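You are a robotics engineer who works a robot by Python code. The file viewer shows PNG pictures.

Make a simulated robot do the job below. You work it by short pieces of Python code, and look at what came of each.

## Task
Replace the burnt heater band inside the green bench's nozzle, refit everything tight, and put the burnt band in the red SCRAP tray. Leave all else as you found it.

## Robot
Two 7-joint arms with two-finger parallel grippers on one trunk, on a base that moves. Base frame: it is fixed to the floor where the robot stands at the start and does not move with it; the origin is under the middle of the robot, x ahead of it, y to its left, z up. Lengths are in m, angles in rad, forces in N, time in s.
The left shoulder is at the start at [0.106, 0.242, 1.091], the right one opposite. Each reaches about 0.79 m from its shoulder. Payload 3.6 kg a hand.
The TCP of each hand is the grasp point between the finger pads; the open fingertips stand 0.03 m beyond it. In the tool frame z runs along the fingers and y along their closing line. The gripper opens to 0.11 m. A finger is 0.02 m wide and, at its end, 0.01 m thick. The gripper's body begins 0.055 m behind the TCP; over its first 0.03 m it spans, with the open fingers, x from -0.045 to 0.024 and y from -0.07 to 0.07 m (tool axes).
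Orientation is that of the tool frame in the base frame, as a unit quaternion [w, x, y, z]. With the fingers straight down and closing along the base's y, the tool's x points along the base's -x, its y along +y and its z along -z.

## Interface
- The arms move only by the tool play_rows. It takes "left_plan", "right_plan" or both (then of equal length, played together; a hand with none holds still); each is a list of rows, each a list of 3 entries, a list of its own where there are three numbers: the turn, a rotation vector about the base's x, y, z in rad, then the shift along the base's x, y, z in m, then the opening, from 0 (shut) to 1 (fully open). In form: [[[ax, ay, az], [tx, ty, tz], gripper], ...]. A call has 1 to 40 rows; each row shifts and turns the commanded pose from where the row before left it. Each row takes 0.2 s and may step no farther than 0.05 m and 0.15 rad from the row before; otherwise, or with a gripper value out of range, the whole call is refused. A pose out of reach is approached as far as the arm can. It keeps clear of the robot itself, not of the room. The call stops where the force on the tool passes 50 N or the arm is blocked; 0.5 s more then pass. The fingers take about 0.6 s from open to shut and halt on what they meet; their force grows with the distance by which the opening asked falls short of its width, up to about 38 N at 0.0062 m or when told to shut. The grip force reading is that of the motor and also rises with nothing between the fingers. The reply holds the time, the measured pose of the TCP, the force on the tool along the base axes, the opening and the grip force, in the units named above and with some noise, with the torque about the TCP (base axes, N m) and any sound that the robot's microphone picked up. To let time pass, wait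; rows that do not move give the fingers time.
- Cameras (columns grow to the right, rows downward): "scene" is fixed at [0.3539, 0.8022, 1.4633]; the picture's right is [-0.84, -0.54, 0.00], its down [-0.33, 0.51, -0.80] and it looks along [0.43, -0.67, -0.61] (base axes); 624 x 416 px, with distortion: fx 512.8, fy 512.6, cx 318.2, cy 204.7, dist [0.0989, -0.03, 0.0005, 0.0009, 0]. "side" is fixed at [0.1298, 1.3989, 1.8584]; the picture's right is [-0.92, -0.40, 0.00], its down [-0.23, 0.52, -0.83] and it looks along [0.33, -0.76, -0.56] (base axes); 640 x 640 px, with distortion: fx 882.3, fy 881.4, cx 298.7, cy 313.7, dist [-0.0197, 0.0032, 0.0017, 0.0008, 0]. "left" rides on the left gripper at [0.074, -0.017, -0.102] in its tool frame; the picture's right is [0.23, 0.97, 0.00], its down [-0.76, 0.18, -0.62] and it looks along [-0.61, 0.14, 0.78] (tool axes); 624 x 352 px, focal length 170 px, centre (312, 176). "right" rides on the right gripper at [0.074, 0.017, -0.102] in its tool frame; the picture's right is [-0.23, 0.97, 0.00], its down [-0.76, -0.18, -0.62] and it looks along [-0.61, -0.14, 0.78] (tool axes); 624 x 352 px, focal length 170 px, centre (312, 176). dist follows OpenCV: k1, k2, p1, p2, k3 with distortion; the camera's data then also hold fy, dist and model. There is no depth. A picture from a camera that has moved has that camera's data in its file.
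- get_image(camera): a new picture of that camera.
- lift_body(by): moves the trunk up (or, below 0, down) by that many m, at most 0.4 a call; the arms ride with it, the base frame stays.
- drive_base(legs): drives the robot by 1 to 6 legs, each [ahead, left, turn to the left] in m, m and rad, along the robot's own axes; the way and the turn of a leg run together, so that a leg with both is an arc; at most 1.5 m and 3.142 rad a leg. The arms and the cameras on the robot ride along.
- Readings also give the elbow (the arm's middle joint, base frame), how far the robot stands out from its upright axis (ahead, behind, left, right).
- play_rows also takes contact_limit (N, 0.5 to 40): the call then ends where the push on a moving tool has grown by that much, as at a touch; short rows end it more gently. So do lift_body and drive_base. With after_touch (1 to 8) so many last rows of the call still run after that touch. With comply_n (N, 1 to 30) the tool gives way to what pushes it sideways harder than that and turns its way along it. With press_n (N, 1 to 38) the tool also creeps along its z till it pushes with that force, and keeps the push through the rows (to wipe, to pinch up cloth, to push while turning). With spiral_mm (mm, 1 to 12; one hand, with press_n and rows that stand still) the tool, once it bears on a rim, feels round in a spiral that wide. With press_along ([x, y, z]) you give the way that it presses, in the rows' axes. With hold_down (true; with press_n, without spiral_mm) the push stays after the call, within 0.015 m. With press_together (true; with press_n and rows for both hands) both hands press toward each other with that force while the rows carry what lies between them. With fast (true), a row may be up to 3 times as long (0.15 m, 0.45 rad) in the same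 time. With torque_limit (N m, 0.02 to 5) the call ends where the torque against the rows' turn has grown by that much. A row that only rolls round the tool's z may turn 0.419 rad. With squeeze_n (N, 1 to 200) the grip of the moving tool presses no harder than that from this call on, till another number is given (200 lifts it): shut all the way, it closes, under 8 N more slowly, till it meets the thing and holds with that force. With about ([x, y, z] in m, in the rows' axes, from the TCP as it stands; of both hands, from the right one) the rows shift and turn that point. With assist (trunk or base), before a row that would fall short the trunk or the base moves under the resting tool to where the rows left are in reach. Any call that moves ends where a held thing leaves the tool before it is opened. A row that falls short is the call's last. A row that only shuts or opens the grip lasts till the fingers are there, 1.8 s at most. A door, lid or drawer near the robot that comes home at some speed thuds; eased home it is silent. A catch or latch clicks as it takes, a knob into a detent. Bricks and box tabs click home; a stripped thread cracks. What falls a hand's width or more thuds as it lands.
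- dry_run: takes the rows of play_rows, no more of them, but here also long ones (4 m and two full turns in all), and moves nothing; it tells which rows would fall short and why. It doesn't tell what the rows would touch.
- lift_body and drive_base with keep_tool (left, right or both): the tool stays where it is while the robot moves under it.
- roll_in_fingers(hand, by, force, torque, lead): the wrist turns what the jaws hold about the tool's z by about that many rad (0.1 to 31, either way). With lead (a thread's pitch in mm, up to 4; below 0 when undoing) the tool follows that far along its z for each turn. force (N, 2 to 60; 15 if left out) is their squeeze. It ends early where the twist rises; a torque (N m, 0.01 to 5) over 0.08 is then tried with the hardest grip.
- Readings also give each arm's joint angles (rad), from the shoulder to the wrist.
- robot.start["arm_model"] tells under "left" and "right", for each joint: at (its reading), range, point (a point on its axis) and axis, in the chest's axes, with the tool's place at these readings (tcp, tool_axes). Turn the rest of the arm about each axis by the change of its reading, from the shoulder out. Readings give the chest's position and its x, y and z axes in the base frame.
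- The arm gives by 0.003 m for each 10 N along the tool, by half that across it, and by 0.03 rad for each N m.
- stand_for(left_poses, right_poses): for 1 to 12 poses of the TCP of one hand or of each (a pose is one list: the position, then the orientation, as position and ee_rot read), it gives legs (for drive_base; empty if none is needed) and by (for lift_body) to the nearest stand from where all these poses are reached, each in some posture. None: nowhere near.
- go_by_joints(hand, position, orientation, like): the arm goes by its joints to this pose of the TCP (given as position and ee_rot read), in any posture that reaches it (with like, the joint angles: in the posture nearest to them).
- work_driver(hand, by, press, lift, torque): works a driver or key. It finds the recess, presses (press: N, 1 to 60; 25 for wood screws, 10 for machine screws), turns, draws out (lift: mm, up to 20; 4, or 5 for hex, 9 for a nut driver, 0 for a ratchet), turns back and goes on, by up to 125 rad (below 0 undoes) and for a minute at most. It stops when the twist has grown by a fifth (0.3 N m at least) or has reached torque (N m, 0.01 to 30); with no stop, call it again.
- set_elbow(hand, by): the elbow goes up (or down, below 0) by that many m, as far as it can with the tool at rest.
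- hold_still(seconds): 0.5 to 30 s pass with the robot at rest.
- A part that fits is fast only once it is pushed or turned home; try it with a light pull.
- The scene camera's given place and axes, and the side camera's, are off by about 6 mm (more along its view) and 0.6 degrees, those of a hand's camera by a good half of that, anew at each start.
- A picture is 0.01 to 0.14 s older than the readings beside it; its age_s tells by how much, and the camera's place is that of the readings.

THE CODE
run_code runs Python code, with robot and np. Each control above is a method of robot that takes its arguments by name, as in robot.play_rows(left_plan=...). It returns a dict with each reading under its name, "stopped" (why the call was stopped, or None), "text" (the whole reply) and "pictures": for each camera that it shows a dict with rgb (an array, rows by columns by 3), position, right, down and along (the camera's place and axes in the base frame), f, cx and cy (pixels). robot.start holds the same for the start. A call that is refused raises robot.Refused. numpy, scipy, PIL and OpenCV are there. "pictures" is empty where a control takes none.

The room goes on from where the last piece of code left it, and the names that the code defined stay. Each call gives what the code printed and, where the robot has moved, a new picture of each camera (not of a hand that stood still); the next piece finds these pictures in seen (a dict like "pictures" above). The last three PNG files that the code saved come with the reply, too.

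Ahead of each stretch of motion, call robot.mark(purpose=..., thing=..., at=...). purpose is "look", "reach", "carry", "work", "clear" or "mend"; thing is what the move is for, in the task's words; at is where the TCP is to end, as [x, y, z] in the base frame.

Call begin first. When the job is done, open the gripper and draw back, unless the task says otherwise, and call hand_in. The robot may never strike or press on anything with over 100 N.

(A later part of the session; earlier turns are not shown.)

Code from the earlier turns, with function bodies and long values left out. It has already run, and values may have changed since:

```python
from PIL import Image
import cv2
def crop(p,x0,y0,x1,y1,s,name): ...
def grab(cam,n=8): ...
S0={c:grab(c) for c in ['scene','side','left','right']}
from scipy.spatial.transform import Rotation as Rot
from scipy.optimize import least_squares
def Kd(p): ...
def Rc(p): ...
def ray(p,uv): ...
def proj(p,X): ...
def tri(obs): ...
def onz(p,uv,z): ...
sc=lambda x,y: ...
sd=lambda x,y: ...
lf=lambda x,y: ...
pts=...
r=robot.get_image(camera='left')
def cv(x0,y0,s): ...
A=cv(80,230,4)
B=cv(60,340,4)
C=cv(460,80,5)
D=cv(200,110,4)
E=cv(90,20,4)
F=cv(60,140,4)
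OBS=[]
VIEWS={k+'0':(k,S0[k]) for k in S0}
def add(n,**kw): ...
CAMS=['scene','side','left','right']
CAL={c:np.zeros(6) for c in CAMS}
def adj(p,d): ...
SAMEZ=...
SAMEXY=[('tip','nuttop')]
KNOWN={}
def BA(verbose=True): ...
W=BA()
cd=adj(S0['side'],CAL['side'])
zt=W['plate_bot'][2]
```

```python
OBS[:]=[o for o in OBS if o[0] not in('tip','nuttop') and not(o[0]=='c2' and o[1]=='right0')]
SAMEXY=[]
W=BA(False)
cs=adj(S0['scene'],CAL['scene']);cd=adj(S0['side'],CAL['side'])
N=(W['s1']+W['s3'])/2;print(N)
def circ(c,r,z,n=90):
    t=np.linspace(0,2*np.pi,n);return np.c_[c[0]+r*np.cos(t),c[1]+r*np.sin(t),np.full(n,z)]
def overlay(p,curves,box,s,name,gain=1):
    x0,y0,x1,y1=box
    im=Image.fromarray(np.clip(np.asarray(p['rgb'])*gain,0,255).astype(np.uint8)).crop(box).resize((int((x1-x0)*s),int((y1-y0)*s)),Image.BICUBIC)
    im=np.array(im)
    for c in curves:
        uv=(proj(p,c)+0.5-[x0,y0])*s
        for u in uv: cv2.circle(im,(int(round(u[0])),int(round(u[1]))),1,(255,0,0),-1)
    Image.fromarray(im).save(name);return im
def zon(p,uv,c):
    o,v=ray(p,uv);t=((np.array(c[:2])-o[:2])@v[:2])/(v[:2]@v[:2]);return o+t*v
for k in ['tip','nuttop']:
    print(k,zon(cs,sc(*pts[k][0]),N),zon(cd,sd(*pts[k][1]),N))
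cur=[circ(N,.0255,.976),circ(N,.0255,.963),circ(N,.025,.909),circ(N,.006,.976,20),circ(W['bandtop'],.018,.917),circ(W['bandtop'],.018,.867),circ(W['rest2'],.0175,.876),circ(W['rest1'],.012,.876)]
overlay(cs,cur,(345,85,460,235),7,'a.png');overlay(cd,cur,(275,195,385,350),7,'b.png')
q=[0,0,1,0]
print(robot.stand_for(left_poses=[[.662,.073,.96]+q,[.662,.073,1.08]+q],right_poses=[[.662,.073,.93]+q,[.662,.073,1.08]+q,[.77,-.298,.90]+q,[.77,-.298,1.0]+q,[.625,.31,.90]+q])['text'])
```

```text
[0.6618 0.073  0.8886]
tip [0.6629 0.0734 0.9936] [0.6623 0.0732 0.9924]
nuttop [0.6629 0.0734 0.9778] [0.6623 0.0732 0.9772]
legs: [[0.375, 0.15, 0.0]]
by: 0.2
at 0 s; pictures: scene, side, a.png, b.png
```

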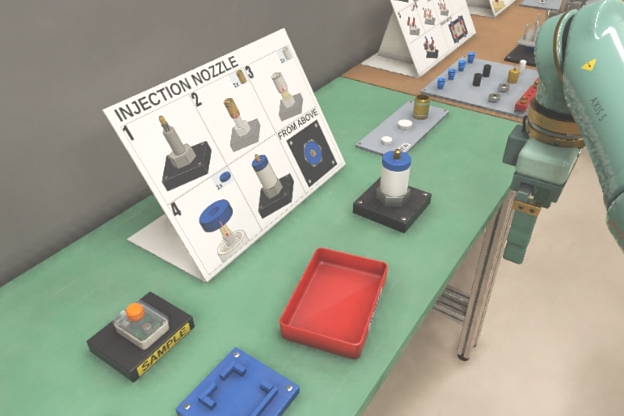

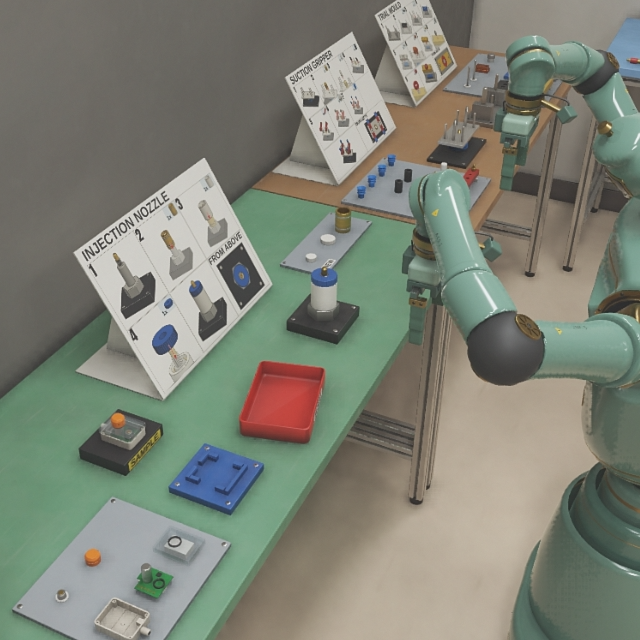

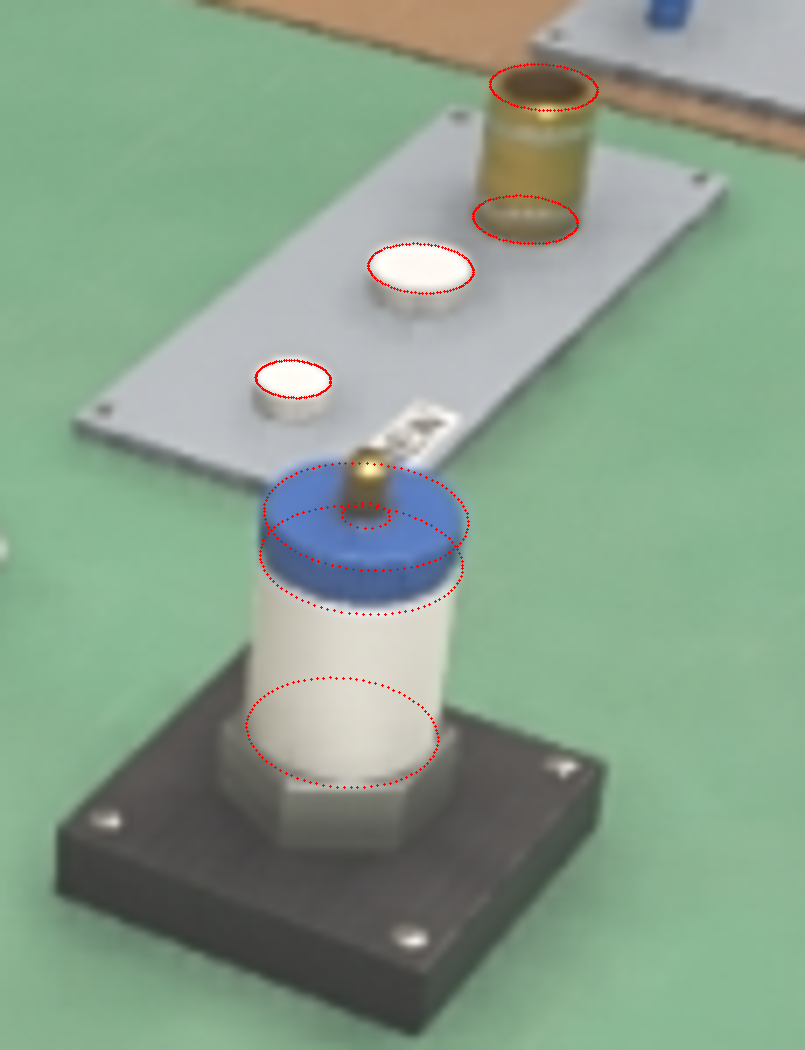

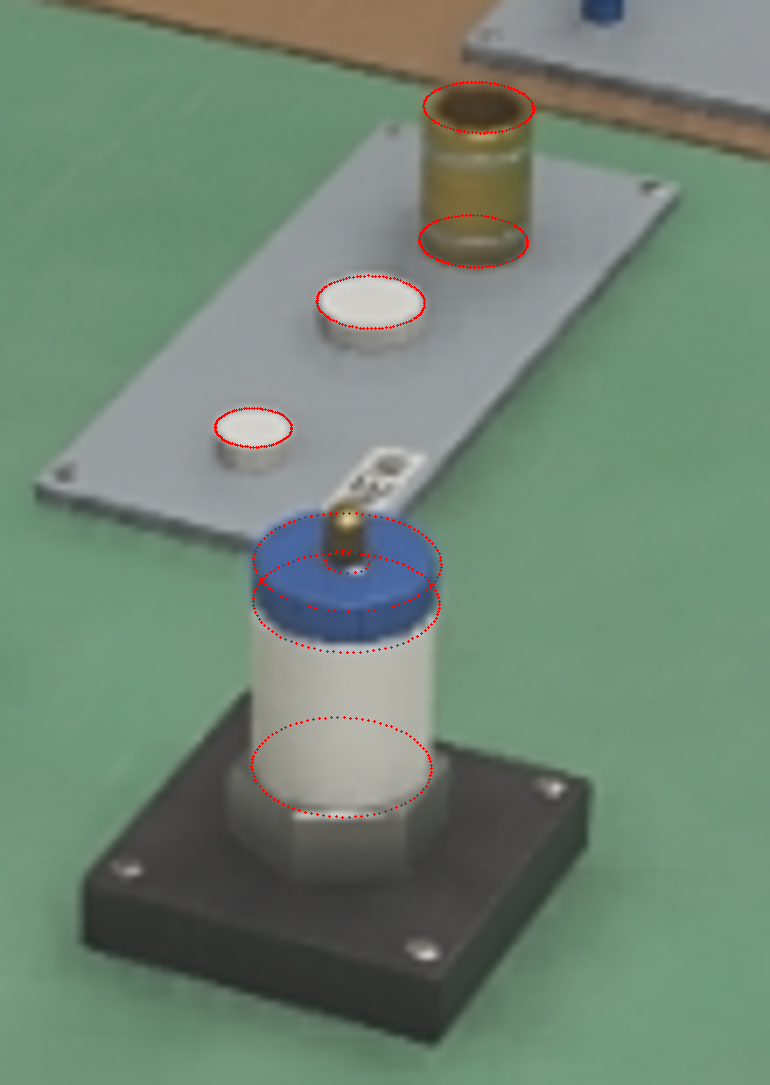

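```python
AM=robot.start['arm_model']
def fk(h,q,full=False):
    m=AM[h];R=np.eye(3);t=np.zeros(3);ps=[];ax=[]
    for i in range(7):
        a=np.array(m['axis'][i]);a=a/np.linalg.norm(a);p=np.array(m['point'][i])
        ps.append(R@p+t);ax.append(R@a)
        Ri=Rot.from_rotvec(a*(q[i]-m['at'][i])).as_matrix()
        t=R@(p-Ri@p)+t;R=R@Ri
    T=np.array(m['tool_axes']).T
    out=(R@np.array(m['tcp'])+t,R@T)
    return out+(ps,ax) if full else out
CH0=np.array(robot.start['chest position']);CA0=np.array(robot.start['chest axes']).T
for h in AM:
    p,R=fk(h,AM[h]['at']);print(CH0+CA0@p,(CA0@R).round(2).tolist(),CH0+CA0.T@p)
    m=AM[h];P_=np.array(m['point']);print(np.linalg.norm(P_[3]-P_[1]),np.linalg.norm(P_[5]-P_[3]),np.linalg.norm(P_[5]-m['tcp']))
def Rdown(yaw): return Rot.from_rotvec([0,0,yaw]).as_matrix()@np.diag([-1,1,-1.])
def ik(h,P_,R_,q0,ch,ca):
    pt=ca.T@(np.array(P_)-ch);Rt=ca.T@R_;rg=np.array(AM[h]['range'])
    def f(q):
        p,R=fk(h,q);return np.r_[(p-pt)*10,Rot.from_matrix(R@Rt.T).as_rotvec(),0.01*(q-q0)]
    s=least_squares(f,np.clip(q0,rg[:,0]+1e-3,rg[:,1]-1e-3),bounds=(rg[:,0],rg[:,1]))
    return s.x,np.linalg.norm(s.fun[:3])/10,np.linalg.norm(s.fun[3:6])
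print(onz(cd,(415,501),0),onz(cs,(464,358),0), 'table corner',onz(cd,(440,232),.861),onz(cs,(525,125),.861))
for base in [(0.2,0.08),(0.22,0.1),(0.24,0.1)]:
  print(base)
  ch=CH0+[base[0],base[1],0]
  for h,P_,yaw in [('left',[.662,.073,.99],0),('left',[.662,.073,.99],-.6),('left',[.662,.073,1.08],-.6),('right',[.662,.073,.96],0),('right',[.662,.073,.96],0.6),('right',[.662,.073,1.08],0.6),('right',[.77,-.298,.91],0),('right',[.77,-.298,1.0],0),('right',[.63,.31,.92],0.8),('right',[.63,.31,1.05],0.8)]:
    q_,e,er=ik(h,P_,Rdown(yaw),np.array(AM[h]['at']),ch,CA0);print(h,P_,yaw,q_.round(2),round(e,4),round(er,3))
```

```text
[0.4098 0.2606 1.0875] [[-1.0, -0.0, 0.0], [-0.0, 1.0, -0.0], [-0.0, -0.0, -1.0]] [0.3762 0.2606 1.2404]
0.3133404857339696 0.28946174185891993 0.1899297238454266
[ 0.3785 -0.1573  1.1692] [[-1.0, -0.0, -0.0], [-0.0, 1.0, 0.0], [0.0, 0.0, -1.0]] [ 0.3103 -0.1573  1.2978]
0.3133577189092364 0.2895177023948622 0.19000265787614654
[ 0.5403 -0.3686  0.    ] [ 0.5323 -0.3685 -0.    ] table corner [ 0.5589 -0.3895  0.861 ] [ 0.5424 -0.3944  0.861 ]
(0.2, 0.08)
left [0.662, 0.073, 0.99] 0 [ 2.18  0.2  -1.72  1.68  2.47 -1.76  1.98] 0.0 0.0
left [0.662, 0.073, 0.99] -0.6 [ 2.07  0.21 -1.59  1.68  2.45 -1.92  1.49] 0.0 0.0
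left [0.662, 0.073, 1.08] -0.6 [ 2.26  0.18 -1.55  1.55  2.71 -2.06  1.49] 0.0 0.0
right [0.662, 0.073, 0.96] 0 [ 2.04  0.25 -1.65  1.74 -1.93  1.83 -2.24] 0.0 0.0
right [0.662, 0.073, 0.96] 0.6 [ 2.08  0.25 -1.69  1.74 -1.88  1.78 -2.83] 0.0 0.0
right [0.662, 0.073, 1.08] 0.6 [ 2.42  0.22 -1.74  1.6  -1.58  1.85 -3.  ] 0.0004 0.014
right [0.77, -0.298, 0.91] 0 [ 2.42  0.83 -2.49  1.55 -1.58  1.34 -3.  ] 0.0021 0.086
right [0.77, -0.298, 1.0] 0 [ 2.63  0.82 -2.51  1.57 -1.57  1.48 -3.  ] 0.0045 0.174
right [0.63, 0.31, 0.92] 0.8 [ 1.86 -0.4  -1.57  1.12 -2.06  1.7  -2.94] 0.0082 0.154
right [0.63, 0.31, 1.05] 0.8 [ 2.26 -0.4  -1.59  1.03 -1.68  1.72 -3.  ] 0.0089 0.185
(0.22, 0.1)
left [0.662, 0.073, 0.99] 0 [ 2.2   0.14 -1.72  1.7   2.48 -1.73  2.04] 0.0 0.0
left [0.662, 0.073, 0.99] -0.6 [ 2.09  0.15 -1.59  1.7   2.45 -1.89  1.55] 0.0 0.0
left [0.662, 0.073, 1.08] -0.6 [ 2.28  0.13 -1.55  1.57  2.71 -2.03  1.54] 0.0 0.0
right [0.662, 0.073, 0.96] 0 [ 2.04  0.32 -1.64  1.87 -1.94  1.84 -2.19] 0.0 0.0
right [0.662, 0.073, 0.96] 0.6 [ 2.08  0.32 -1.68  1.87 -1.88  1.78 -2.77] 0.0 0.0
right [0.662, 0.073, 1.08] 0.6 [ 2.32  0.3  -1.6   1.71 -1.73  1.99 -2.98] 0.0 0.0
right [0.77, -0.298, 0.91] 0 [ 2.49  0.89 -2.57  1.62 -1.59  1.32 -3.  ] 0.0023 0.092
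right [0.77, -0.298, 1.0] 0 [ 2.7   0.89 -2.57  1.64 -1.61  1.49 -3.  ] 0.0048 0.184
right [0.63, 0.31, 0.92] 0.8 [ 1.87 -0.4  -1.57  1.17 -2.09  1.82 -2.94] 0.0033 0.062
right [0.63, 0.31, 1.05] 0.8 [ 2.31 -0.4  -1.62  1.08 -1.65  1.8  -3.  ] 0.0038 0.095
(0.24, 0.1)
left [0.662, 0.073, 0.99] 0 [ 2.22  0.15 -1.71  1.77  2.47 -1.71  2.09] 0.0 0.0
left [0.662, 0.073, 0.99] -0.6 [ 2.1   0.16 -1.59  1.77  2.45 -1.87  1.61] 0.0 0.0
left [0.662, 0.073, 1.08] -0.6 [ 2.3   0.14 -1.54  1.64  2.72 -2.    1.58] 0.0 0.0
right [0.662, 0.073, 0.96] 0 [ 2.04  0.33 -1.62  1.94 -1.94  1.84 -2.12] 0.0 0.0
right [0.662, 0.073, 0.96] 0.6 [ 2.08  0.33 -1.66  1.94 -1.89  1.78 -2.7 ] 0.0 0.0
right [0.662, 0.073, 1.08] 0.6 [ 2.32  0.31 -1.57  1.78 -1.72  1.98 -2.91] 0.0 0.0
right [0.77, -0.298, 0.91] 0 [ 2.53  0.95 -2.57  1.69 -1.63  1.36 -3.  ] 0.0017 0.067
right [0.77, -0.298, 1.0] 0 [ 2.74  0.94 -2.57  1.71 -1.65  1.54 -3.  ] 0.0043 0.163
right [0.63, 0.31, 0.92] 0.8 [ 1.88 -0.4  -1.57  1.24 -2.09  1.83 -2.88] 0.003 0.056
right [0.63, 0.31, 1.05] 0.8 [ 2.29 -0.4  -1.57  1.12 -1.68  1.85 -3.  ] 0.0037 0.07
at 0 s; pictures: none, as the robot has not moved
```

```python
def ikm(h,P_,R_,ch,ca,q0=None):
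    pt=ca.T@(np.array(P_)-ch);Rt=ca.T@R_;rg=np.array(AM[h]['range']);mid=rg.mean(1);half=(rg[:,1]-rg[:,0])/2
    q0=np.array(AM[h]['at']) if q0 is None else q0
    def f(q):
        p,R=fk(h,q);m=half-np.abs(q-mid)
        return np.r_[(p-pt)*30,3*Rot.from_matrix(R@Rt.T).as_rotvec(),0.1*np.maximum(0,0.6-m)**2]
    s=least_squares(f,np.clip(q0,rg[:,0]+1e-2,rg[:,1]-1e-2),bounds=(rg[:,0],rg[:,1]),max_nfev=60)
    el=ch+ca@fk(h,s.x,True)[2][3]
    return s.x,np.linalg.norm(s.fun[:3])/30,(half-np.abs(s.x-mid)).min(),el
for base in [(0.23,0.12),(0.23,0.16)]:
  print(base)
  ch=CH0+[base[0],base[1],0]
  for h,P_,yaws in [('left',[.662,.073,.99],[0,-.8]),('left',[.662,.073,1.06],[-.8]),('right',[.662,.073,.96],[0,-.8]),('right',[.662,.073,1.07],[0,-.8]),('right',[.77,-.298,.91],[-.4,-.8,-1.2]),('right',[.77,-.298,1.05],[-.8]),('right',[.63,.30,.92],[0,-.8,.4]),('right',[.63,.30,1.02],[0,-.8])]:
   for yaw in yaws:
    q_,e,m,el=ikm(h,P_,Rdown(yaw),ch,CA0);print(h,P_,yaw,q_.round(2),round(e,4),round(m,2),el.round(2))
```

```text
(0.23, 0.12)
left [0.662, 0.073, 0.99] 0 [ 1.99  0.09 -1.48  1.68  2.44 -2.03  2.28] 0.0 0.42 [0.64 0.36 1.15]
left [0.662, 0.073, 0.99] -0.8 [ 1.99  0.09 -1.48  1.68  2.44 -2.03  1.48] 0.0 0.42 [0.64 0.36 1.15]
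left [0.662, 0.073, 1.06] -0.8 [ 2.14  0.07 -1.43  1.58  2.64 -2.13  1.49] 0.0 0.22 [0.63 0.36 1.2 ]
right [0.662, 0.073, 0.96] 0 [ 2.23  0.36 -1.83  1.95 -1.72  1.6  -2.12] 0.0 0.56 [ 0.61 -0.21  1.21]
right [0.662, 0.073, 0.96] -0.8 [ 2.21  0.37 -1.81  1.95 -1.74  1.62 -1.32] 0.0 0.56 [ 0.62 -0.21  1.2 ]
right [0.662, 0.073, 1.07] 0 [ 2.37  0.37 -1.66  1.81 -1.65  1.9  -2.34] 0.0 0.6 [ 0.59 -0.21  1.25]
right [0.662, 0.073, 1.07] -0.8 [ 2.37  0.37 -1.66  1.81 -1.65  1.9  -1.54] 0.0 0.6 [ 0.59 -0.21  1.25]
right [0.77, -0.298, 0.91] -0.4 [ 2.26  1.06 -2.18  1.55 -1.84  1.63 -2.83] 0.0 0.17 [ 0.5  -0.38  1.15]
right [0.77, -0.298, 0.91] -0.8 [ 2.1   1.1  -1.95  1.55 -1.98  1.75 -2.47] 0.0 0.54 [ 0.5  -0.39  1.13]
right [0.77, -0.298, 0.91] -1.2 [ 1.95  1.12 -1.73  1.55 -2.1   1.86 -2.11] 0.0 0.76 [ 0.5  -0.39  1.11]
right [0.77, -0.298, 1.05] -0.8 [ 2.5   1.   -2.11  1.43 -1.93  2.06 -2.69] 0.0 0.31 [ 0.49 -0.37  1.2 ]
right [0.63, 0.3, 0.92] 0 [ 1.88 -0.34 -1.57  1.29 -2.12  1.91 -2.12] 0.0 0.06 [0.62 0.01 1.11]
right [0.63, 0.3, 0.92] -0.8 [ 1.88 -0.34 -1.57  1.29 -2.12  1.91 -1.32] 0.0 0.06 [0.62 0.01 1.11]
right [0.63, 0.3, 0.92] 0.4 [ 1.88 -0.34 -1.58  1.29 -2.11  1.9  -2.52] 0.0 0.06 [0.62 0.01 1.11]
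right [0.63, 0.3, 1.02] 0 [ 2.19 -0.35 -1.57  1.2  -1.81  1.92 -2.21] 0.0 0.05 [0.6  0.01 1.2 ]
right [0.63, 0.3, 1.02] -0.8 [ 2.19 -0.35 -1.57  1.2  -1.81  1.92 -1.41] 0.0 0.05 [0.6  0.01 1.2 ]
(0.23, 0.16)
left [0.662, 0.073, 0.99] 0 [ 2.01 -0.04 -1.5   1.54  2.43 -2.01  2.26] 0.0 0.36 [0.64 0.36 1.15]
left [0.662, 0.073, 0.99] -0.8 [ 2.01 -0.04 -1.5   1.54  2.43 -2.01  1.46] 0.0 0.36 [0.64 0.36 1.15]
left [0.662, 0.073, 1.06] -0.8 [ 2.11 -0.06 -1.39  1.44  2.62 -2.2   1.53] 0.0 0.24 [0.63 0.35 1.19]
right [0.662, 0.073, 0.96] 0 [ 2.22  0.5  -1.83  2.03 -1.76  1.64 -2.18] 0.0 0.48 [ 0.6  -0.21  1.2 ]
right [0.662, 0.073, 0.96] -0.8 [ 2.2   0.5  -1.81  2.03 -1.78  1.66 -1.38] 0.0 0.48 [ 0.6  -0.21  1.19]
right [0.662, 0.073, 1.07] 0 [ 2.37  0.5  -1.66  1.89 -1.68  1.93 -2.39] 0.0 0.6 [ 0.58 -0.2   1.24]
right [0.662, 0.073, 1.07] -0.8 [ 2.36  0.5  -1.65  1.89 -1.69  1.94 -1.59] 0.0 0.61 [ 0.58 -0.2   1.24]
right [0.77, -0.298, 0.91] -0.4 [ 2.29  1.09 -2.23  1.46 -1.82  1.63 -2.96] 0.0 0.05 [ 0.49 -0.35  1.15]
right [0.77, -0.298, 0.91] -0.8 [ 2.18  1.12 -2.06  1.46 -1.93  1.72 -2.58] 0.0 0.42 [ 0.49 -0.35  1.14]
right [0.77, -0.298, 0.91] -1.2 [ 1.93  1.16 -1.71  1.46 -2.12  1.88 -2.24] 0.0 0.74 [ 0.49 -0.36  1.11]
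right [0.77, -0.298, 1.05] -0.8 [ 2.53  1.01 -2.18  1.33 -1.93  2.06 -2.81] 0.0 0.19 [ 0.49 -0.33  1.2 ]
right [0.63, 0.3, 0.92] 0 [ 1.88 -0.21 -1.57  1.48 -2.12  1.9  -2.07] 0.0 0.2 [0.63 0.01 1.11]
right [0.63, 0.3, 0.92] -0.8 [ 1.88 -0.21 -1.57  1.48 -2.12  1.9  -1.27] 0.0 0.2 [0.63 0.01 1.11]
right [0.63, 0.3, 0.92] 0.4 [ 1.88 -0.21 -1.57  1.48 -2.12  1.9  -2.47] 0.0 0.2 [0.63 0.01 1.11]
right [0.63, 0.3, 1.02] 0 [ 2.19 -0.21 -1.57  1.4  -1.8   1.89 -2.14] 0.0 0.19 [0.61 0.01 1.2 ]
right [0.63, 0.3, 1.02] -0.8 [ 2.19 -0.21 -1.57  1.4  -1.8   1.89 -1.34] 0.0 0.19 [0.61 0.01 1.2 ]
at 0 s; pictures: none, as the robot has not moved
```

```python
def show(r):
    print(r['text'])
robot.mark(purpose='reach',thing="green bench's nozzle",at=[0.632,0.416,1.085])
r=robot.drive_base(legs=[[0.22,0.155,0.0]])
show(r)
```

```text
time: 3.3
left_position: [0.6354, 0.4131, 1.0865]
left_ee_rot: [-0.002, 0.002, 1.0, 0.0]
left_force: [-0.1, -0.4, -0.4]
left_ft_torque: [-0.05, 0.03, -0.01]
left_grip_width: 0.11
left_finger_force: 0.0
left_joint angles: [2.532, 1.019, -1.778, 2.066, 2.861, -2.185, 1.826]
left_elbow: [0.4748, 0.6463, 1.2079]
right_position: [0.6038, -0.0039, 1.1677]
right_ee_rot: [-0.001, 0.003, 1.0, 0.0]
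right_force: [1.0, -0.4, -0.4]
right_ft_torque: [0.0, -0.01, -0.01]
right_grip_width: 0.1097
right_finger_force: 0.0
right_joint angles: [2.581, 0.695, -1.564, 1.922, -1.658, 2.281, -2.646]
right_elbow: [0.5131, -0.2617, 1.27]
trunk travel left (down, up): [-0.209, 0.554]
robot x, y, heading: [0.2202, 0.1576, -0.003]
stands out: [0.468, 0.305, 0.56, 0.48]
chest position: [0.3096, 0.1546, 1.0936]
chest axes: [[0.9702, -0.005, -0.2423], [0.0052, 1.0, 0.0002], [0.2423, -0.0014, 0.9702]]
at 3 s; pictures: scene, right, left, side
```

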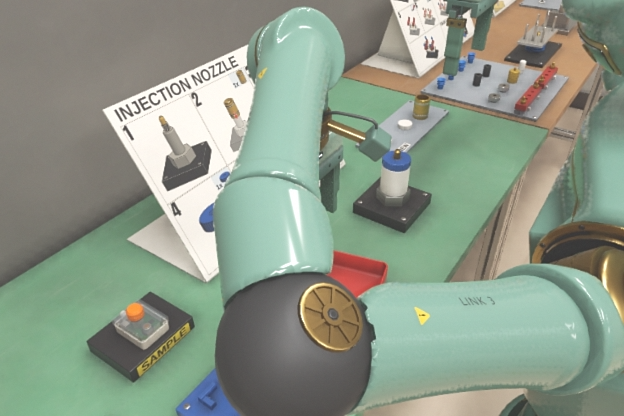

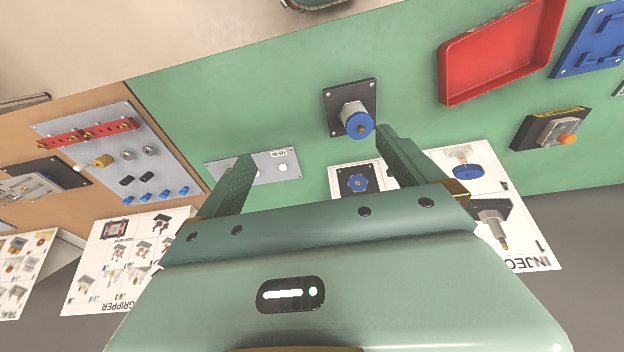

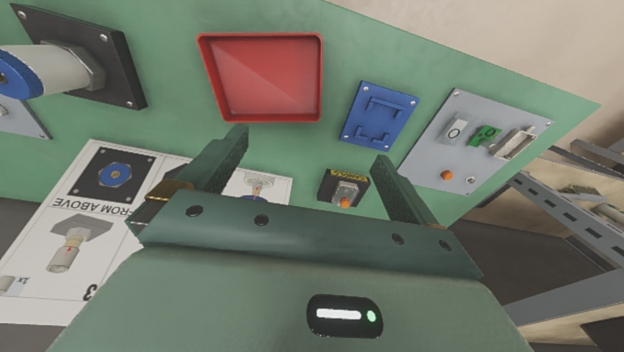

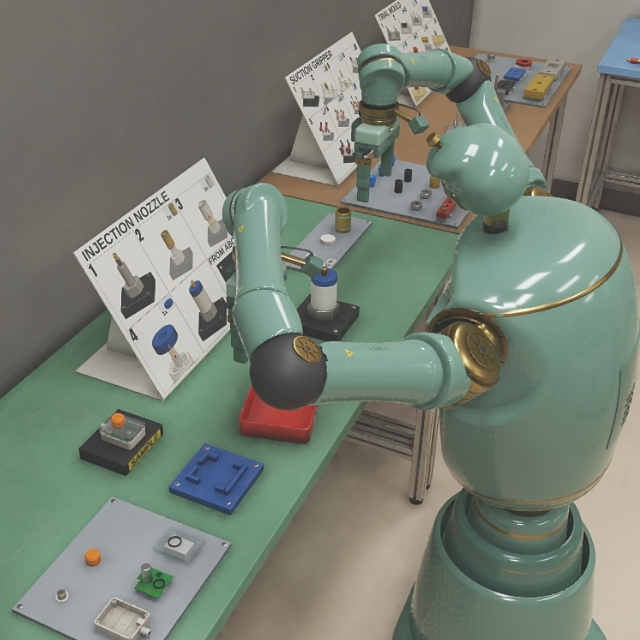

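```python
def grab(cam,n=8):
    ps=[robot.get_image(camera=cam)['pictures'][cam] for i in range(n)]
    p=dict(ps[-1]); p['rgb']=np.mean([q['rgb'].astype(float) for q in ps],0)
    for k in['position','right','down','along']: p[k]=np.mean([q[k] for q in ps],0)
    p['psd']=np.std([q['position'] for q in ps],0)
    return p
S1={c:grab(c) for c in ['scene','side','left','right']}
print(S1['left']['position'],S1['left']['psd'],S1['right']['position'],S1['right']['psd'],seen['left']['position'],seen['right']['position'])
crop(S1['right'],190,60,400,210,6,'a.png')
crop(S1['left'],0,0,200,200,6,'b.png')
crop(S1['right'],420,0,624,280,4,'c.png')
```

```text
[0.5615 0.397  1.1862] [0. 0. 0.] [0.529  0.0128 1.2717] [0. 0. 0.] [0.5615 0.397  1.1862] [0.529  0.0128 1.2717]
at 3 s; pictures: a.png, b.png, c.png
```

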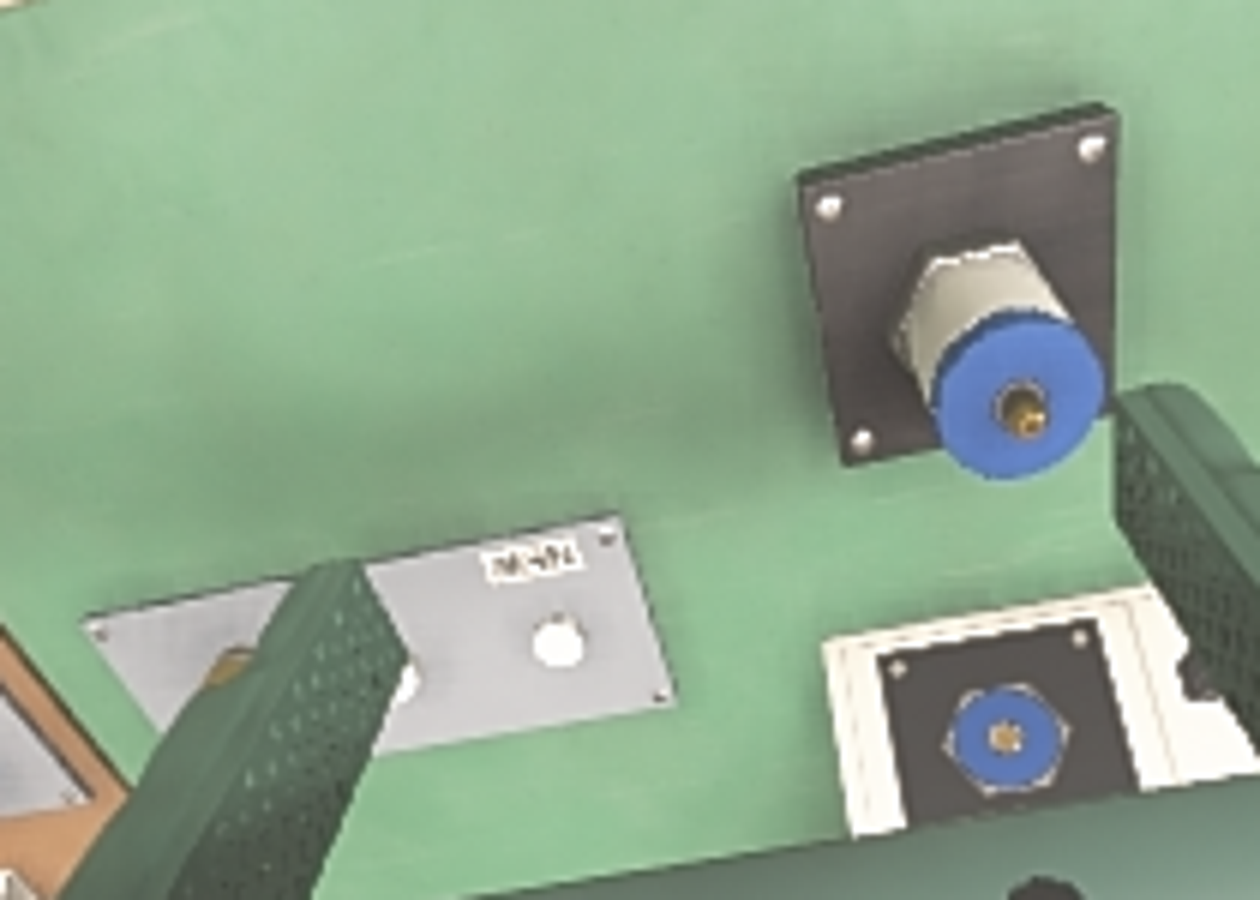

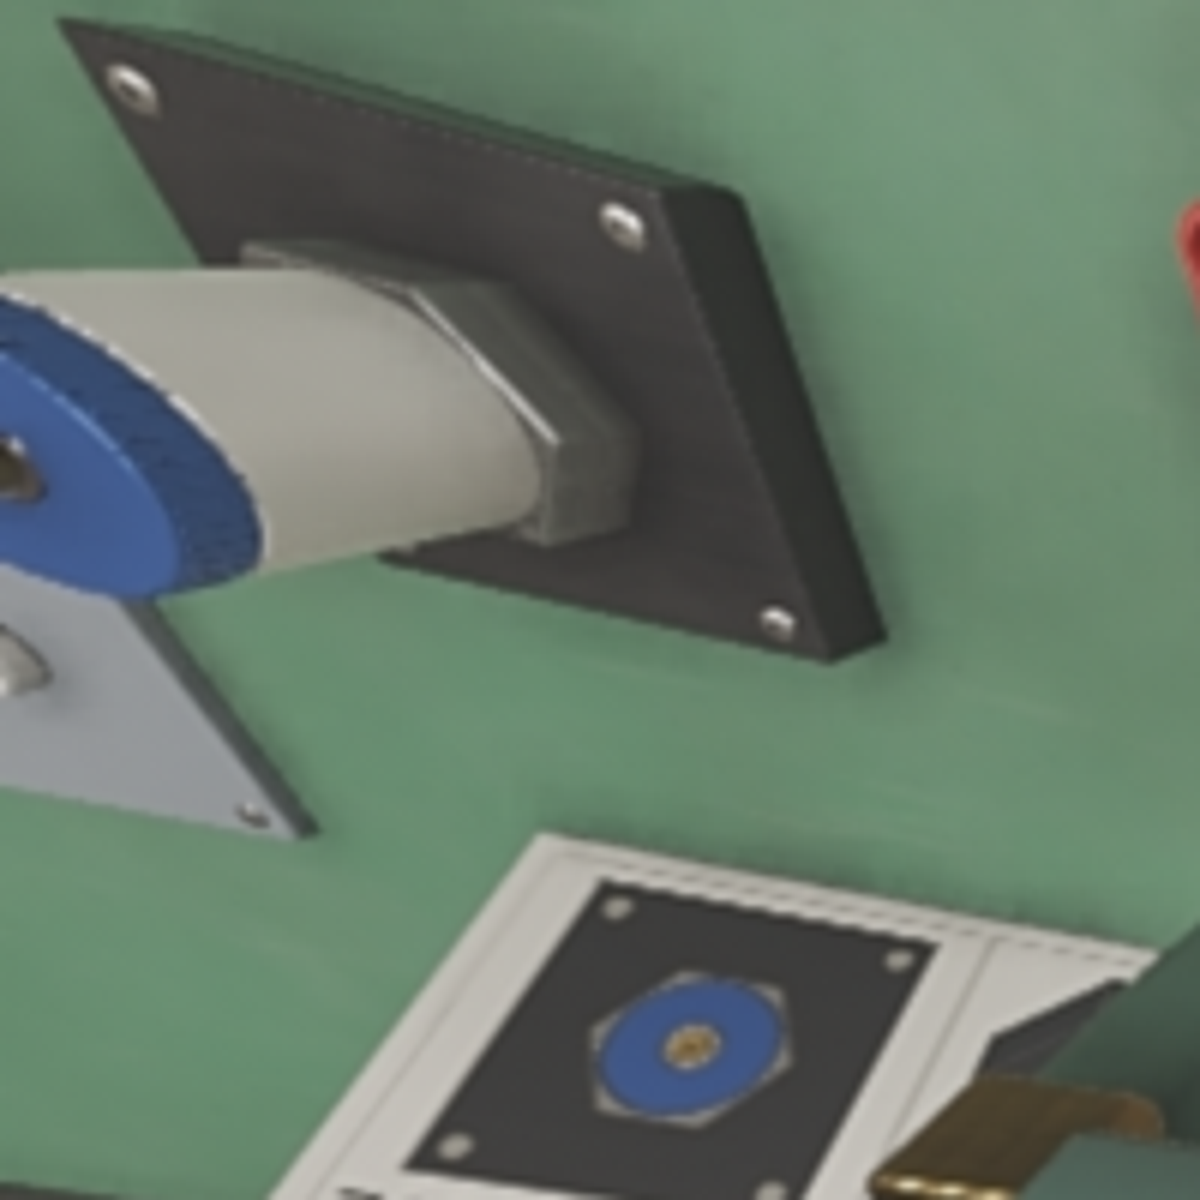

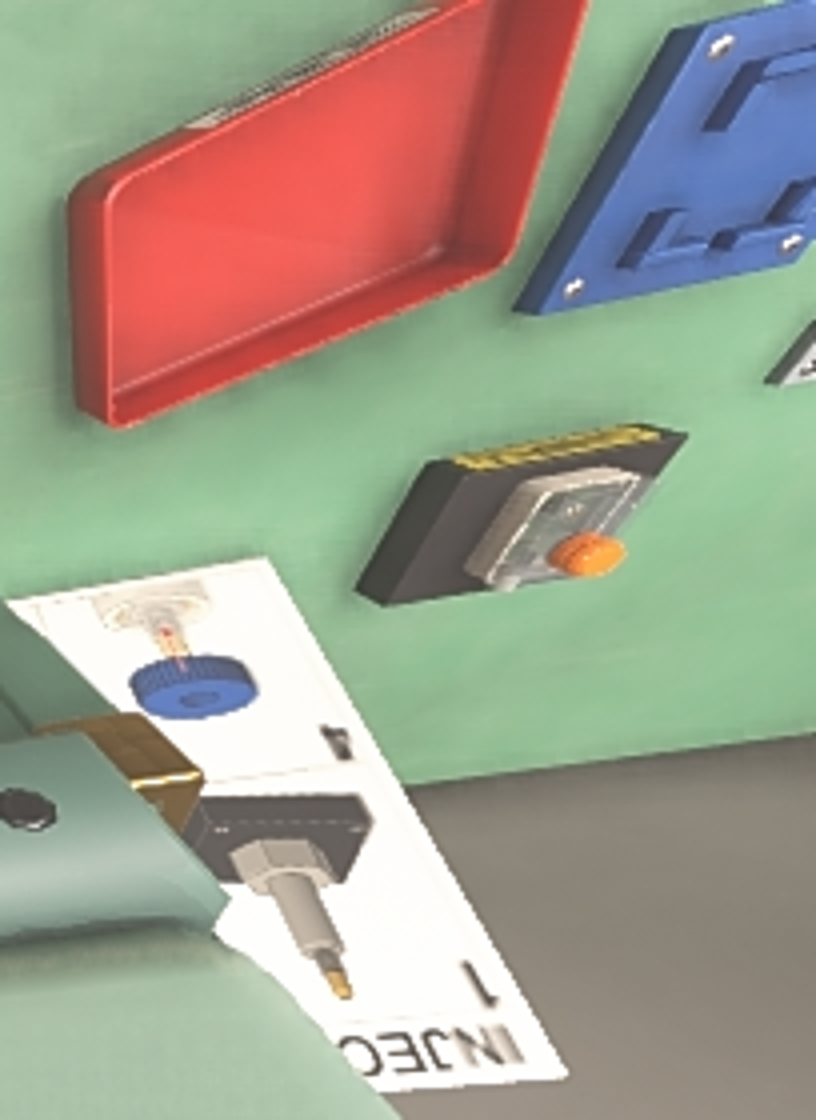

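```python
crop(S1['left'],180,20,560,230,3.5,'a.png')
crop(S1['side'],330,100,480,240,7,'b.png')
crop(S1['right'],20,90,220,220,6,'c.png')
```

```text
at 3 s; pictures: a.png, b.png, c.png
```

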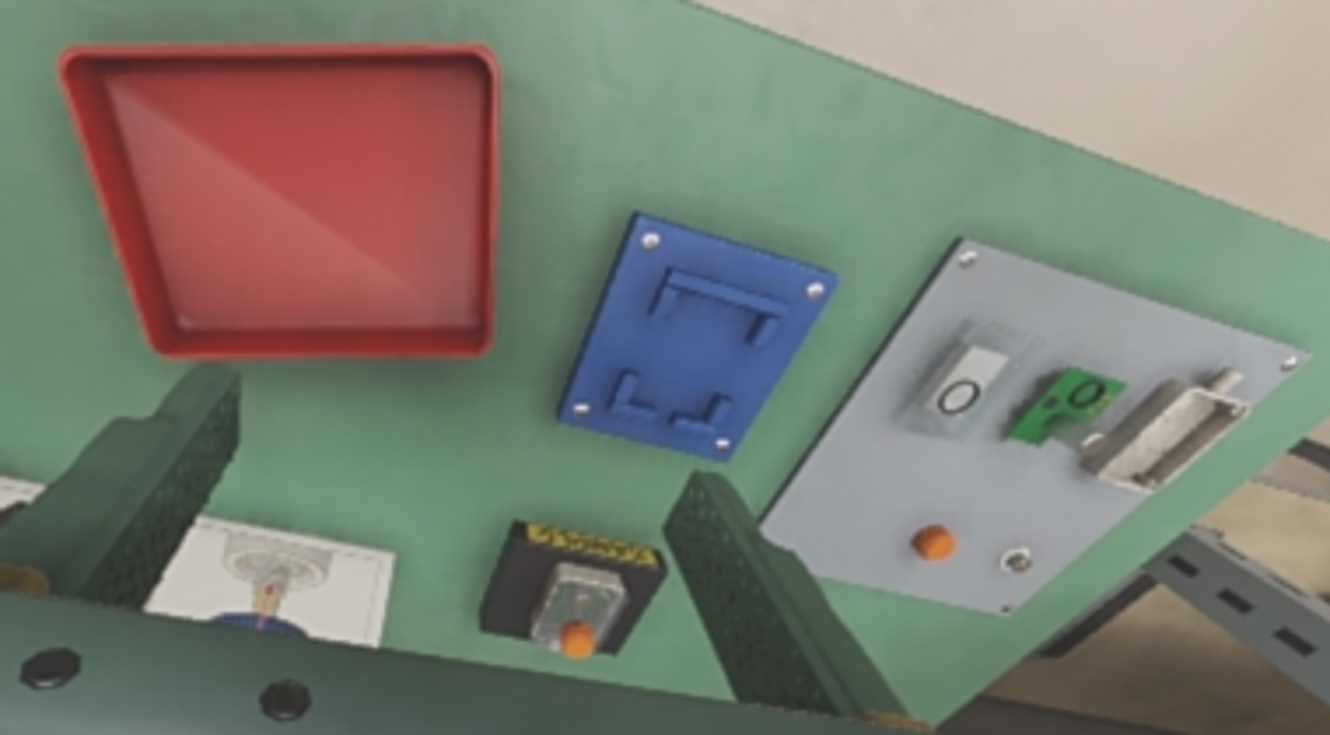

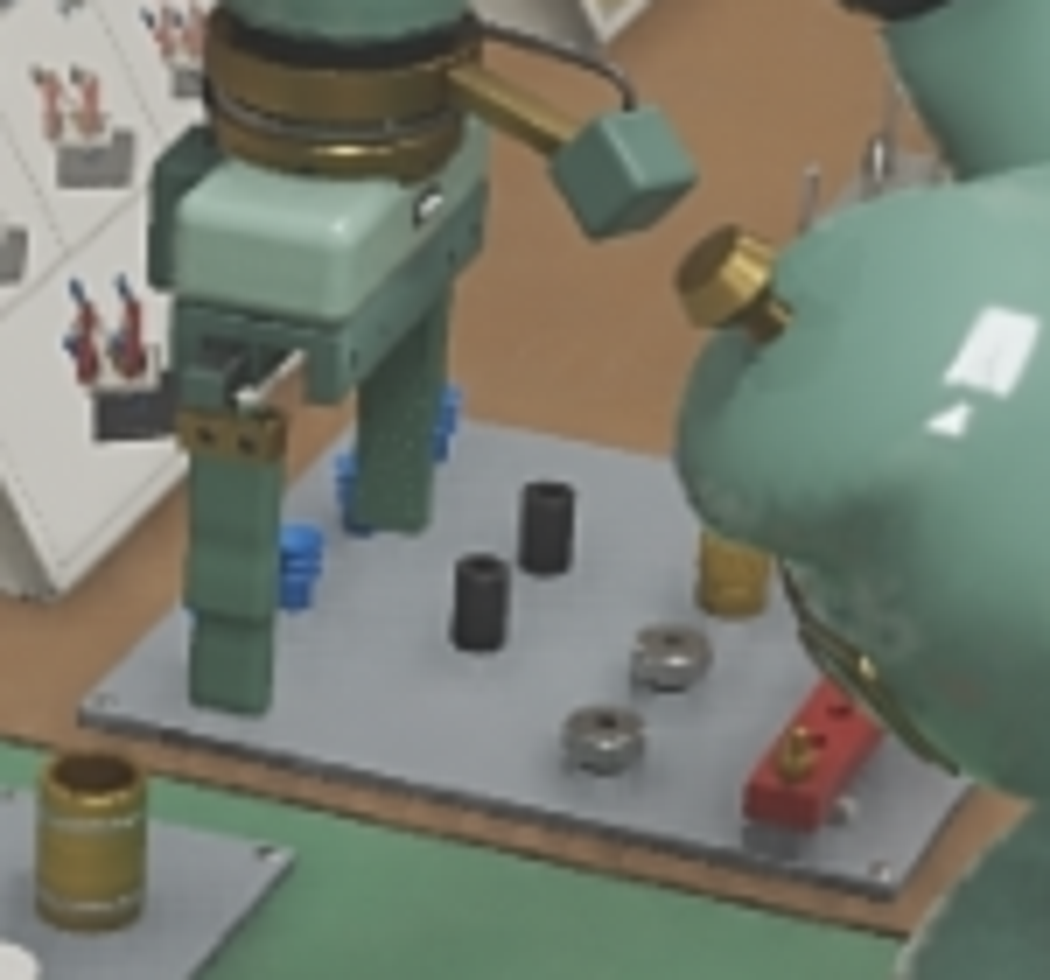

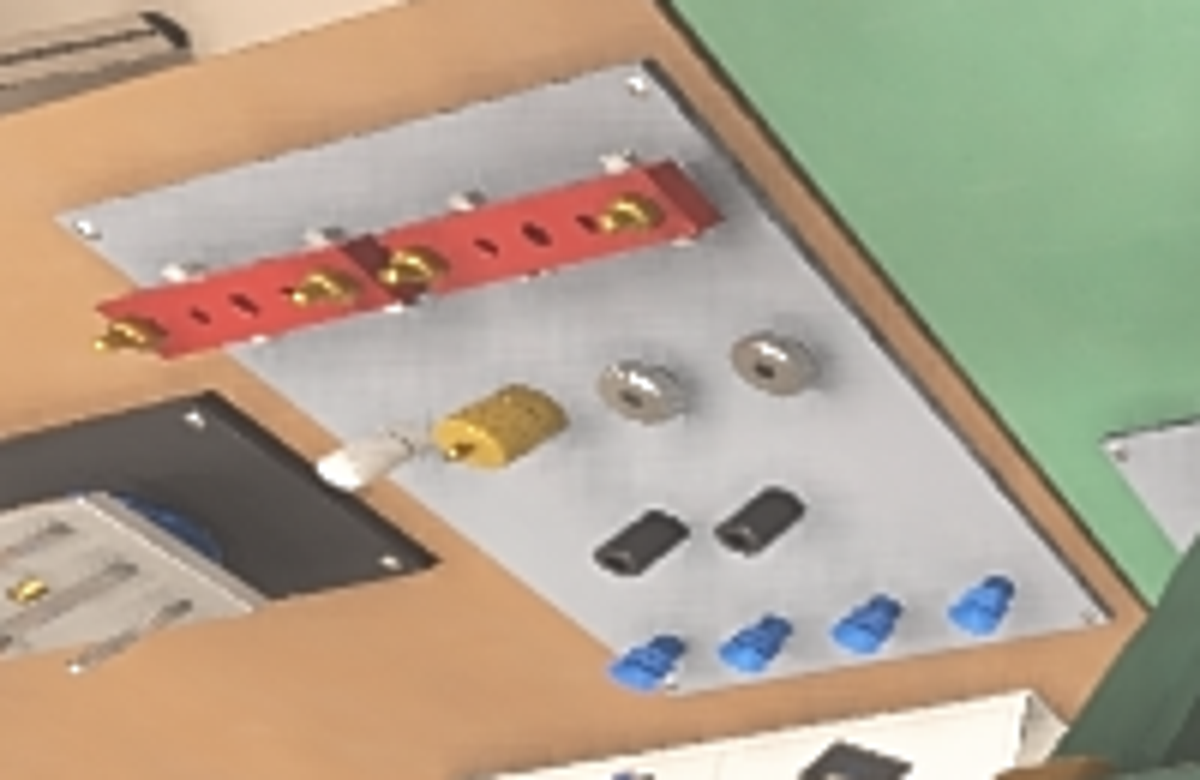

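```python
a=robot.get_image(camera='left');b=robot.get_image(camera='left')
print(np.abs(a['pictures']['left']['rgb'].astype(float)-b['pictures']['left']['rgb']).mean(),a.keys())
VIEWS['left1']=('left',S1['left']);VIEWS['right1']=('right',S1['right'])
Ra=cv(190,60,6);La=cv(0,0,6);Rb=cv(420,0,4);Lb=cv(180,20,3.5)
add('s2',right1=Ra(1092,148),left1=La(622,224));add('s3',right1=Ra(829,207),left1=La(133,88));add('s1',left1=La(777,622));add('s4',right1=Ra(861,440))
add('h1',right1=Ra(661,696),left1=La(253,815));add('h3',right1=Ra(99,635));add('rest1',right1=Ra(558,644))
add('bd_br',right1=Ra(822,641),left1=La(539,833));add('bd_bl',right1=Rb(268,557),left1=Lb(396,552));add('bd_tl',right1=Rb(570,1079))
add('b1',right1=Rb(574,289),left1=Lb(581,409));add('b2',right1=Rb(721,46),left1=Lb(650,241));add('b3',right1=Rb(791,243),left1=Lb(722,444))
add('b4',side0=B(672,651),left1=Lb(814,291));add('g1',left1=Lb(967,258));add('or',right1=Rb(594,557),left1=Lb(577,644))
add('c1',right1=Rb(383,605));add('plate_bot',left1=La(738,191))
add('tip',scene0=sc(405,420),side0=sd(387,467),right1=Ra(1029,421))
add('nuttop',scene0=sc(400,466),side0=sd(386,508),right1=Ra(1019,399))
add('fa',right1=Ra(1006,737),left1=La(691,1046),scene0=E(892,533),side0=F(726,542))
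OBS[:]=[o for o in OBS if o[0] not in('s4',) and not (o[0] in('t1','t2','t3','t4') and o[1] in('left0','right0'))]
SAMEZ=[s for s in SAMEZ]+[('b3','b4')]
VD={}
def BA(verbose=True):
    names=sorted({o[0] for o in OBS})
    X0=[tri([(VIEWS[v][1],uv) for n,v,uv in OBS if n==k])[0] if k not in KNOWN else np.array(KNOWN[k][0],float) for k in names]
    ix={k:i for i,k in enumerate(names)}
    hv=[v for v in VIEWS if VIEWS[v][0] in('left','right')]
    byv={v:([ix[n] for n,vv,uv in OBS if vv==v],np.array([uv for n,vv,uv in OBS if vv==v])) for v in VIEWS}
    n0=24+6*len(hv)
    def f(x):
        d=x[:24].reshape(4,6);e=x[24:n0].reshape(-1,6);X=x[n0:].reshape(-1,3);r=[]
        for v,(ii,uv) in byv.items():
            if not ii: continue
            c,p=VIEWS[v]
            r.append(((proj(adj(p,d[CAMS.index(c)]+(e[hv.index(v)] if v in hv else 0)),X[ii])-uv)/0.35).ravel())
        for i,c in enumerate(CAMS):
            s=1 if i<2 else .55
            r.append(d[i]/(s*np.array([.004,.004,.007,.007,.007,.007])))
        r.append((e/[.0007,.0007,.0007,.002,.002,.002]).ravel())
        r.append([(X[ix[a],2]-X[ix[b],2])/.0005 for a,b in SAMEZ])
        for a,b in SAMEXY: r.append((X[ix[a],:2]-X[ix[b],:2])/.0002)
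        r.append(((X[ix['s1']]+X[ix['s3']])/2-X[ix['nuttop']])[:2]/.0004)
        for k,(P_,s) in KNOWN.items(): r.append((X[ix[k]]-P_)/np.array(s))
        return np.concatenate(r)
    s=least_squares(f,np.r_[np.zeros(n0),np.ravel(X0)],loss='soft_l1',x_scale=0.003)
    d=s.x[:24].reshape(4,6);X=s.x[n0:].reshape(-1,3);e=s.x[24:n0].reshape(-1,6)
    for i,c in enumerate(CAMS): CAL[c]=d[i]
    for v in VIEWS: VD[v]=adj(VIEWS[v][1],CAL[VIEWS[v][0]]+(e[hv.index(v)] if v in hv else 0))
    cov=np.linalg.inv(s.jac.T@s.jac);sg=np.sqrt(np.diag(cov))[n0:].reshape(-1,3)
    print(d,s.cost);print(dict(zip(hv,e.round(4).tolist())))
    for k in names:
        if verbose is True or k in verbose:
            er=[(v,np.round(proj(VD[v],X[ix[k]])[0]-uv,1).tolist()) for n,v,uv in OBS if n==k]
            print(k,X[ix[k]],sg[ix[k]],[a for a in er if max(map(abs,a[1]))>0.7])
    return dict(zip(names,X))
SAMEXY=[('tip','nuttop')]
W=BA()
```

```text
13.316242351398602 dict_keys(['stopped', 'text', 'taken', 'pictures'])
[[-0.0026 -0.0002  0.0058 -0.0019 -0.0003 -0.0071]
 [ 0.0014  0.0018 -0.0026 -0.0004  0.0019  0.0056]
 [-0.0019 -0.0003 -0.0013  0.0029 -0.0038 -0.0022]
 [ 0.0014 -0.0001 -0.0017 -0.0011  0.0003 -0.0026]] 24.490927102912195
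{'left0': [-0.0002, 0.0, -0.0004, 0.0001, -0.0003, 0.0001], 'right0': [0.0001, 0.0001, 0.0, 0.0006, 0.0001, -0.0006], 'left1': [0.0001, -0.0001, 0.0003, 0.0006, -0.0004, -0.0007], 'right1': [0.0, -0.0001, -0.0001, -0.0009, -0.0, -0.0]}
b1 [0.6913 0.4939 0.8752] [0.0024 0.0024 0.0028] []
b2 [0.6017 0.4966 0.8751] [0.0023 0.0023 0.0027] []
b3 [0.6936 0.5836 0.8751] [0.0024 0.0025 0.0028] []
b4 [0.6044 0.586  0.8751] [0.0023 0.0025 0.0028] []
bandtop [ 0.7666 -0.2899  0.9189] [0.0035 0.0046 0.0036] []
bd_bl [0.8253 0.4087 0.8662] [0.0026 0.0024 0.0029] []
bd_br [ 0.8141 -0.0117  0.8664] [0.0028 0.0028 0.0029] []
bd_foot [1.017  0.4019 0.8628] [0.0036 0.003  0.0033] []
bd_tl [0.9766 0.4038 1.1256] [0.0028 0.0026 0.0026] []
bd_tr [ 0.963  -0.0159  1.1255] [0.0033 0.0037 0.0026] []
c1 [0.8699 0.4791 0.8834] [0.0027 0.0025 0.0028] []
c2 [0.7823 0.4818 0.8834] [0.0025 0.0025 0.0029] []
c3 [0.873  0.5874 0.8835] [0.0028 0.0027 0.0029] []
fa [0.8474 0.0634 0.9212] [0.0028 0.0026 0.0029] []
g1 [0.5747 0.6545 0.8689] [0.0023 0.0026 0.0028] []
h1 [ 0.8261 -0.0961  0.8698] [0.0031 0.0031 0.0033] []
h2 [ 0.8203 -0.3508  0.8698] [0.0034 0.0042 0.0033] []
h3 [ 0.7265 -0.3477  0.8698] [0.0032 0.004  0.0034] []
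nuttop [0.6647 0.0699 0.9736] [0.0024 0.0023 0.0027] []
or [0.8293 0.5337 0.9217] [0.0026 0.0025 0.0027] []
plate_bot [0.6121 0.1264 0.8627] [0.0024 0.0029 0.0033] []
rest1 [ 0.7782 -0.1325  0.8786] [0.003  0.0031 0.0032] []
rest2 [ 0.7758 -0.2224  0.8785] [0.0031 0.0035 0.0033] []
s1 [0.7107 0.1134 0.8847] [0.0025 0.0024 0.0028] []
s2 [0.621  0.1165 0.8847] [0.0023 0.0023 0.0028] [('left0', [-1.4, 0.1])]
s3 [0.6184 0.0263 0.8846] [0.0024 0.0024 0.0028] []
t1 [0.7005 0.2717 0.8931] [0.0029 0.0037 0.0039] []
t2 [0.5909 0.2442 0.8931] [0.0026 0.0038 0.0039] []
t3 [0.5512 0.4027 0.8931] [0.0024 0.0031 0.0039] []
t4 [0.6638 0.4284 0.8931] [0.0028 0.0031 0.0039] []
tip [0.6647 0.0699 0.9892] [0.0024 0.0023 0.0027] []
at 3 s; pictures: none, as the robot has not moved
```

```python
def toolcam(h):
    s=-1 if h=='left' else 1
    p=dict(S1[h]);
    # camera in tool frame, from the start readings
    R=Rot.from_quat(np.roll(r1[h+'_ee_rot'],-1)).as_matrix()
    for k in['right','down','along']: p[k]=R.T@S1[h][k]
    p['position']=np.array([0.074,s*0.017,-0.102]);return p
r1=r
TC={h:toolcam(h) for h in['left','right']}
for h in TC: print(Rc(TC[h]))
def fingers(w):
    out=[]
    for s in(-1,1):
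        y=s*w/2
        out.append(np.linspace([-.01,y,.03],[.01,y,.03],12));out.append(np.linspace([.01,y,.03],[.01,y,-.03],30));out.append(np.linspace([-.01,y,.03],[-.01,y,-.03],30));out.append(np.linspace([.01,y,.03],[.01,y+s*.01,.03],6))
    return out
for h,n in(('left','a.png'),('right','b.png')):
    p=adj(TC[h],CAL[h]);p['rgb']=(S0[h]['rgb']+S1[h]['rgb'])/2
    overlay(p,fingers(.11),(180,110,450,230),5.5,n,1.4 if h=='left' else 1)
```

```text
[[ 0.2271  0.9739  0.0019]
 [-0.7604  0.1785 -0.6244]
 [-0.6085  0.1404  0.7811]]
[[-0.2271  0.9739  0.0014]
 [-0.7633 -0.1771 -0.6213]
 [-0.6048 -0.1422  0.7836]]
at 3 s; pictures: a.png, b.png
```

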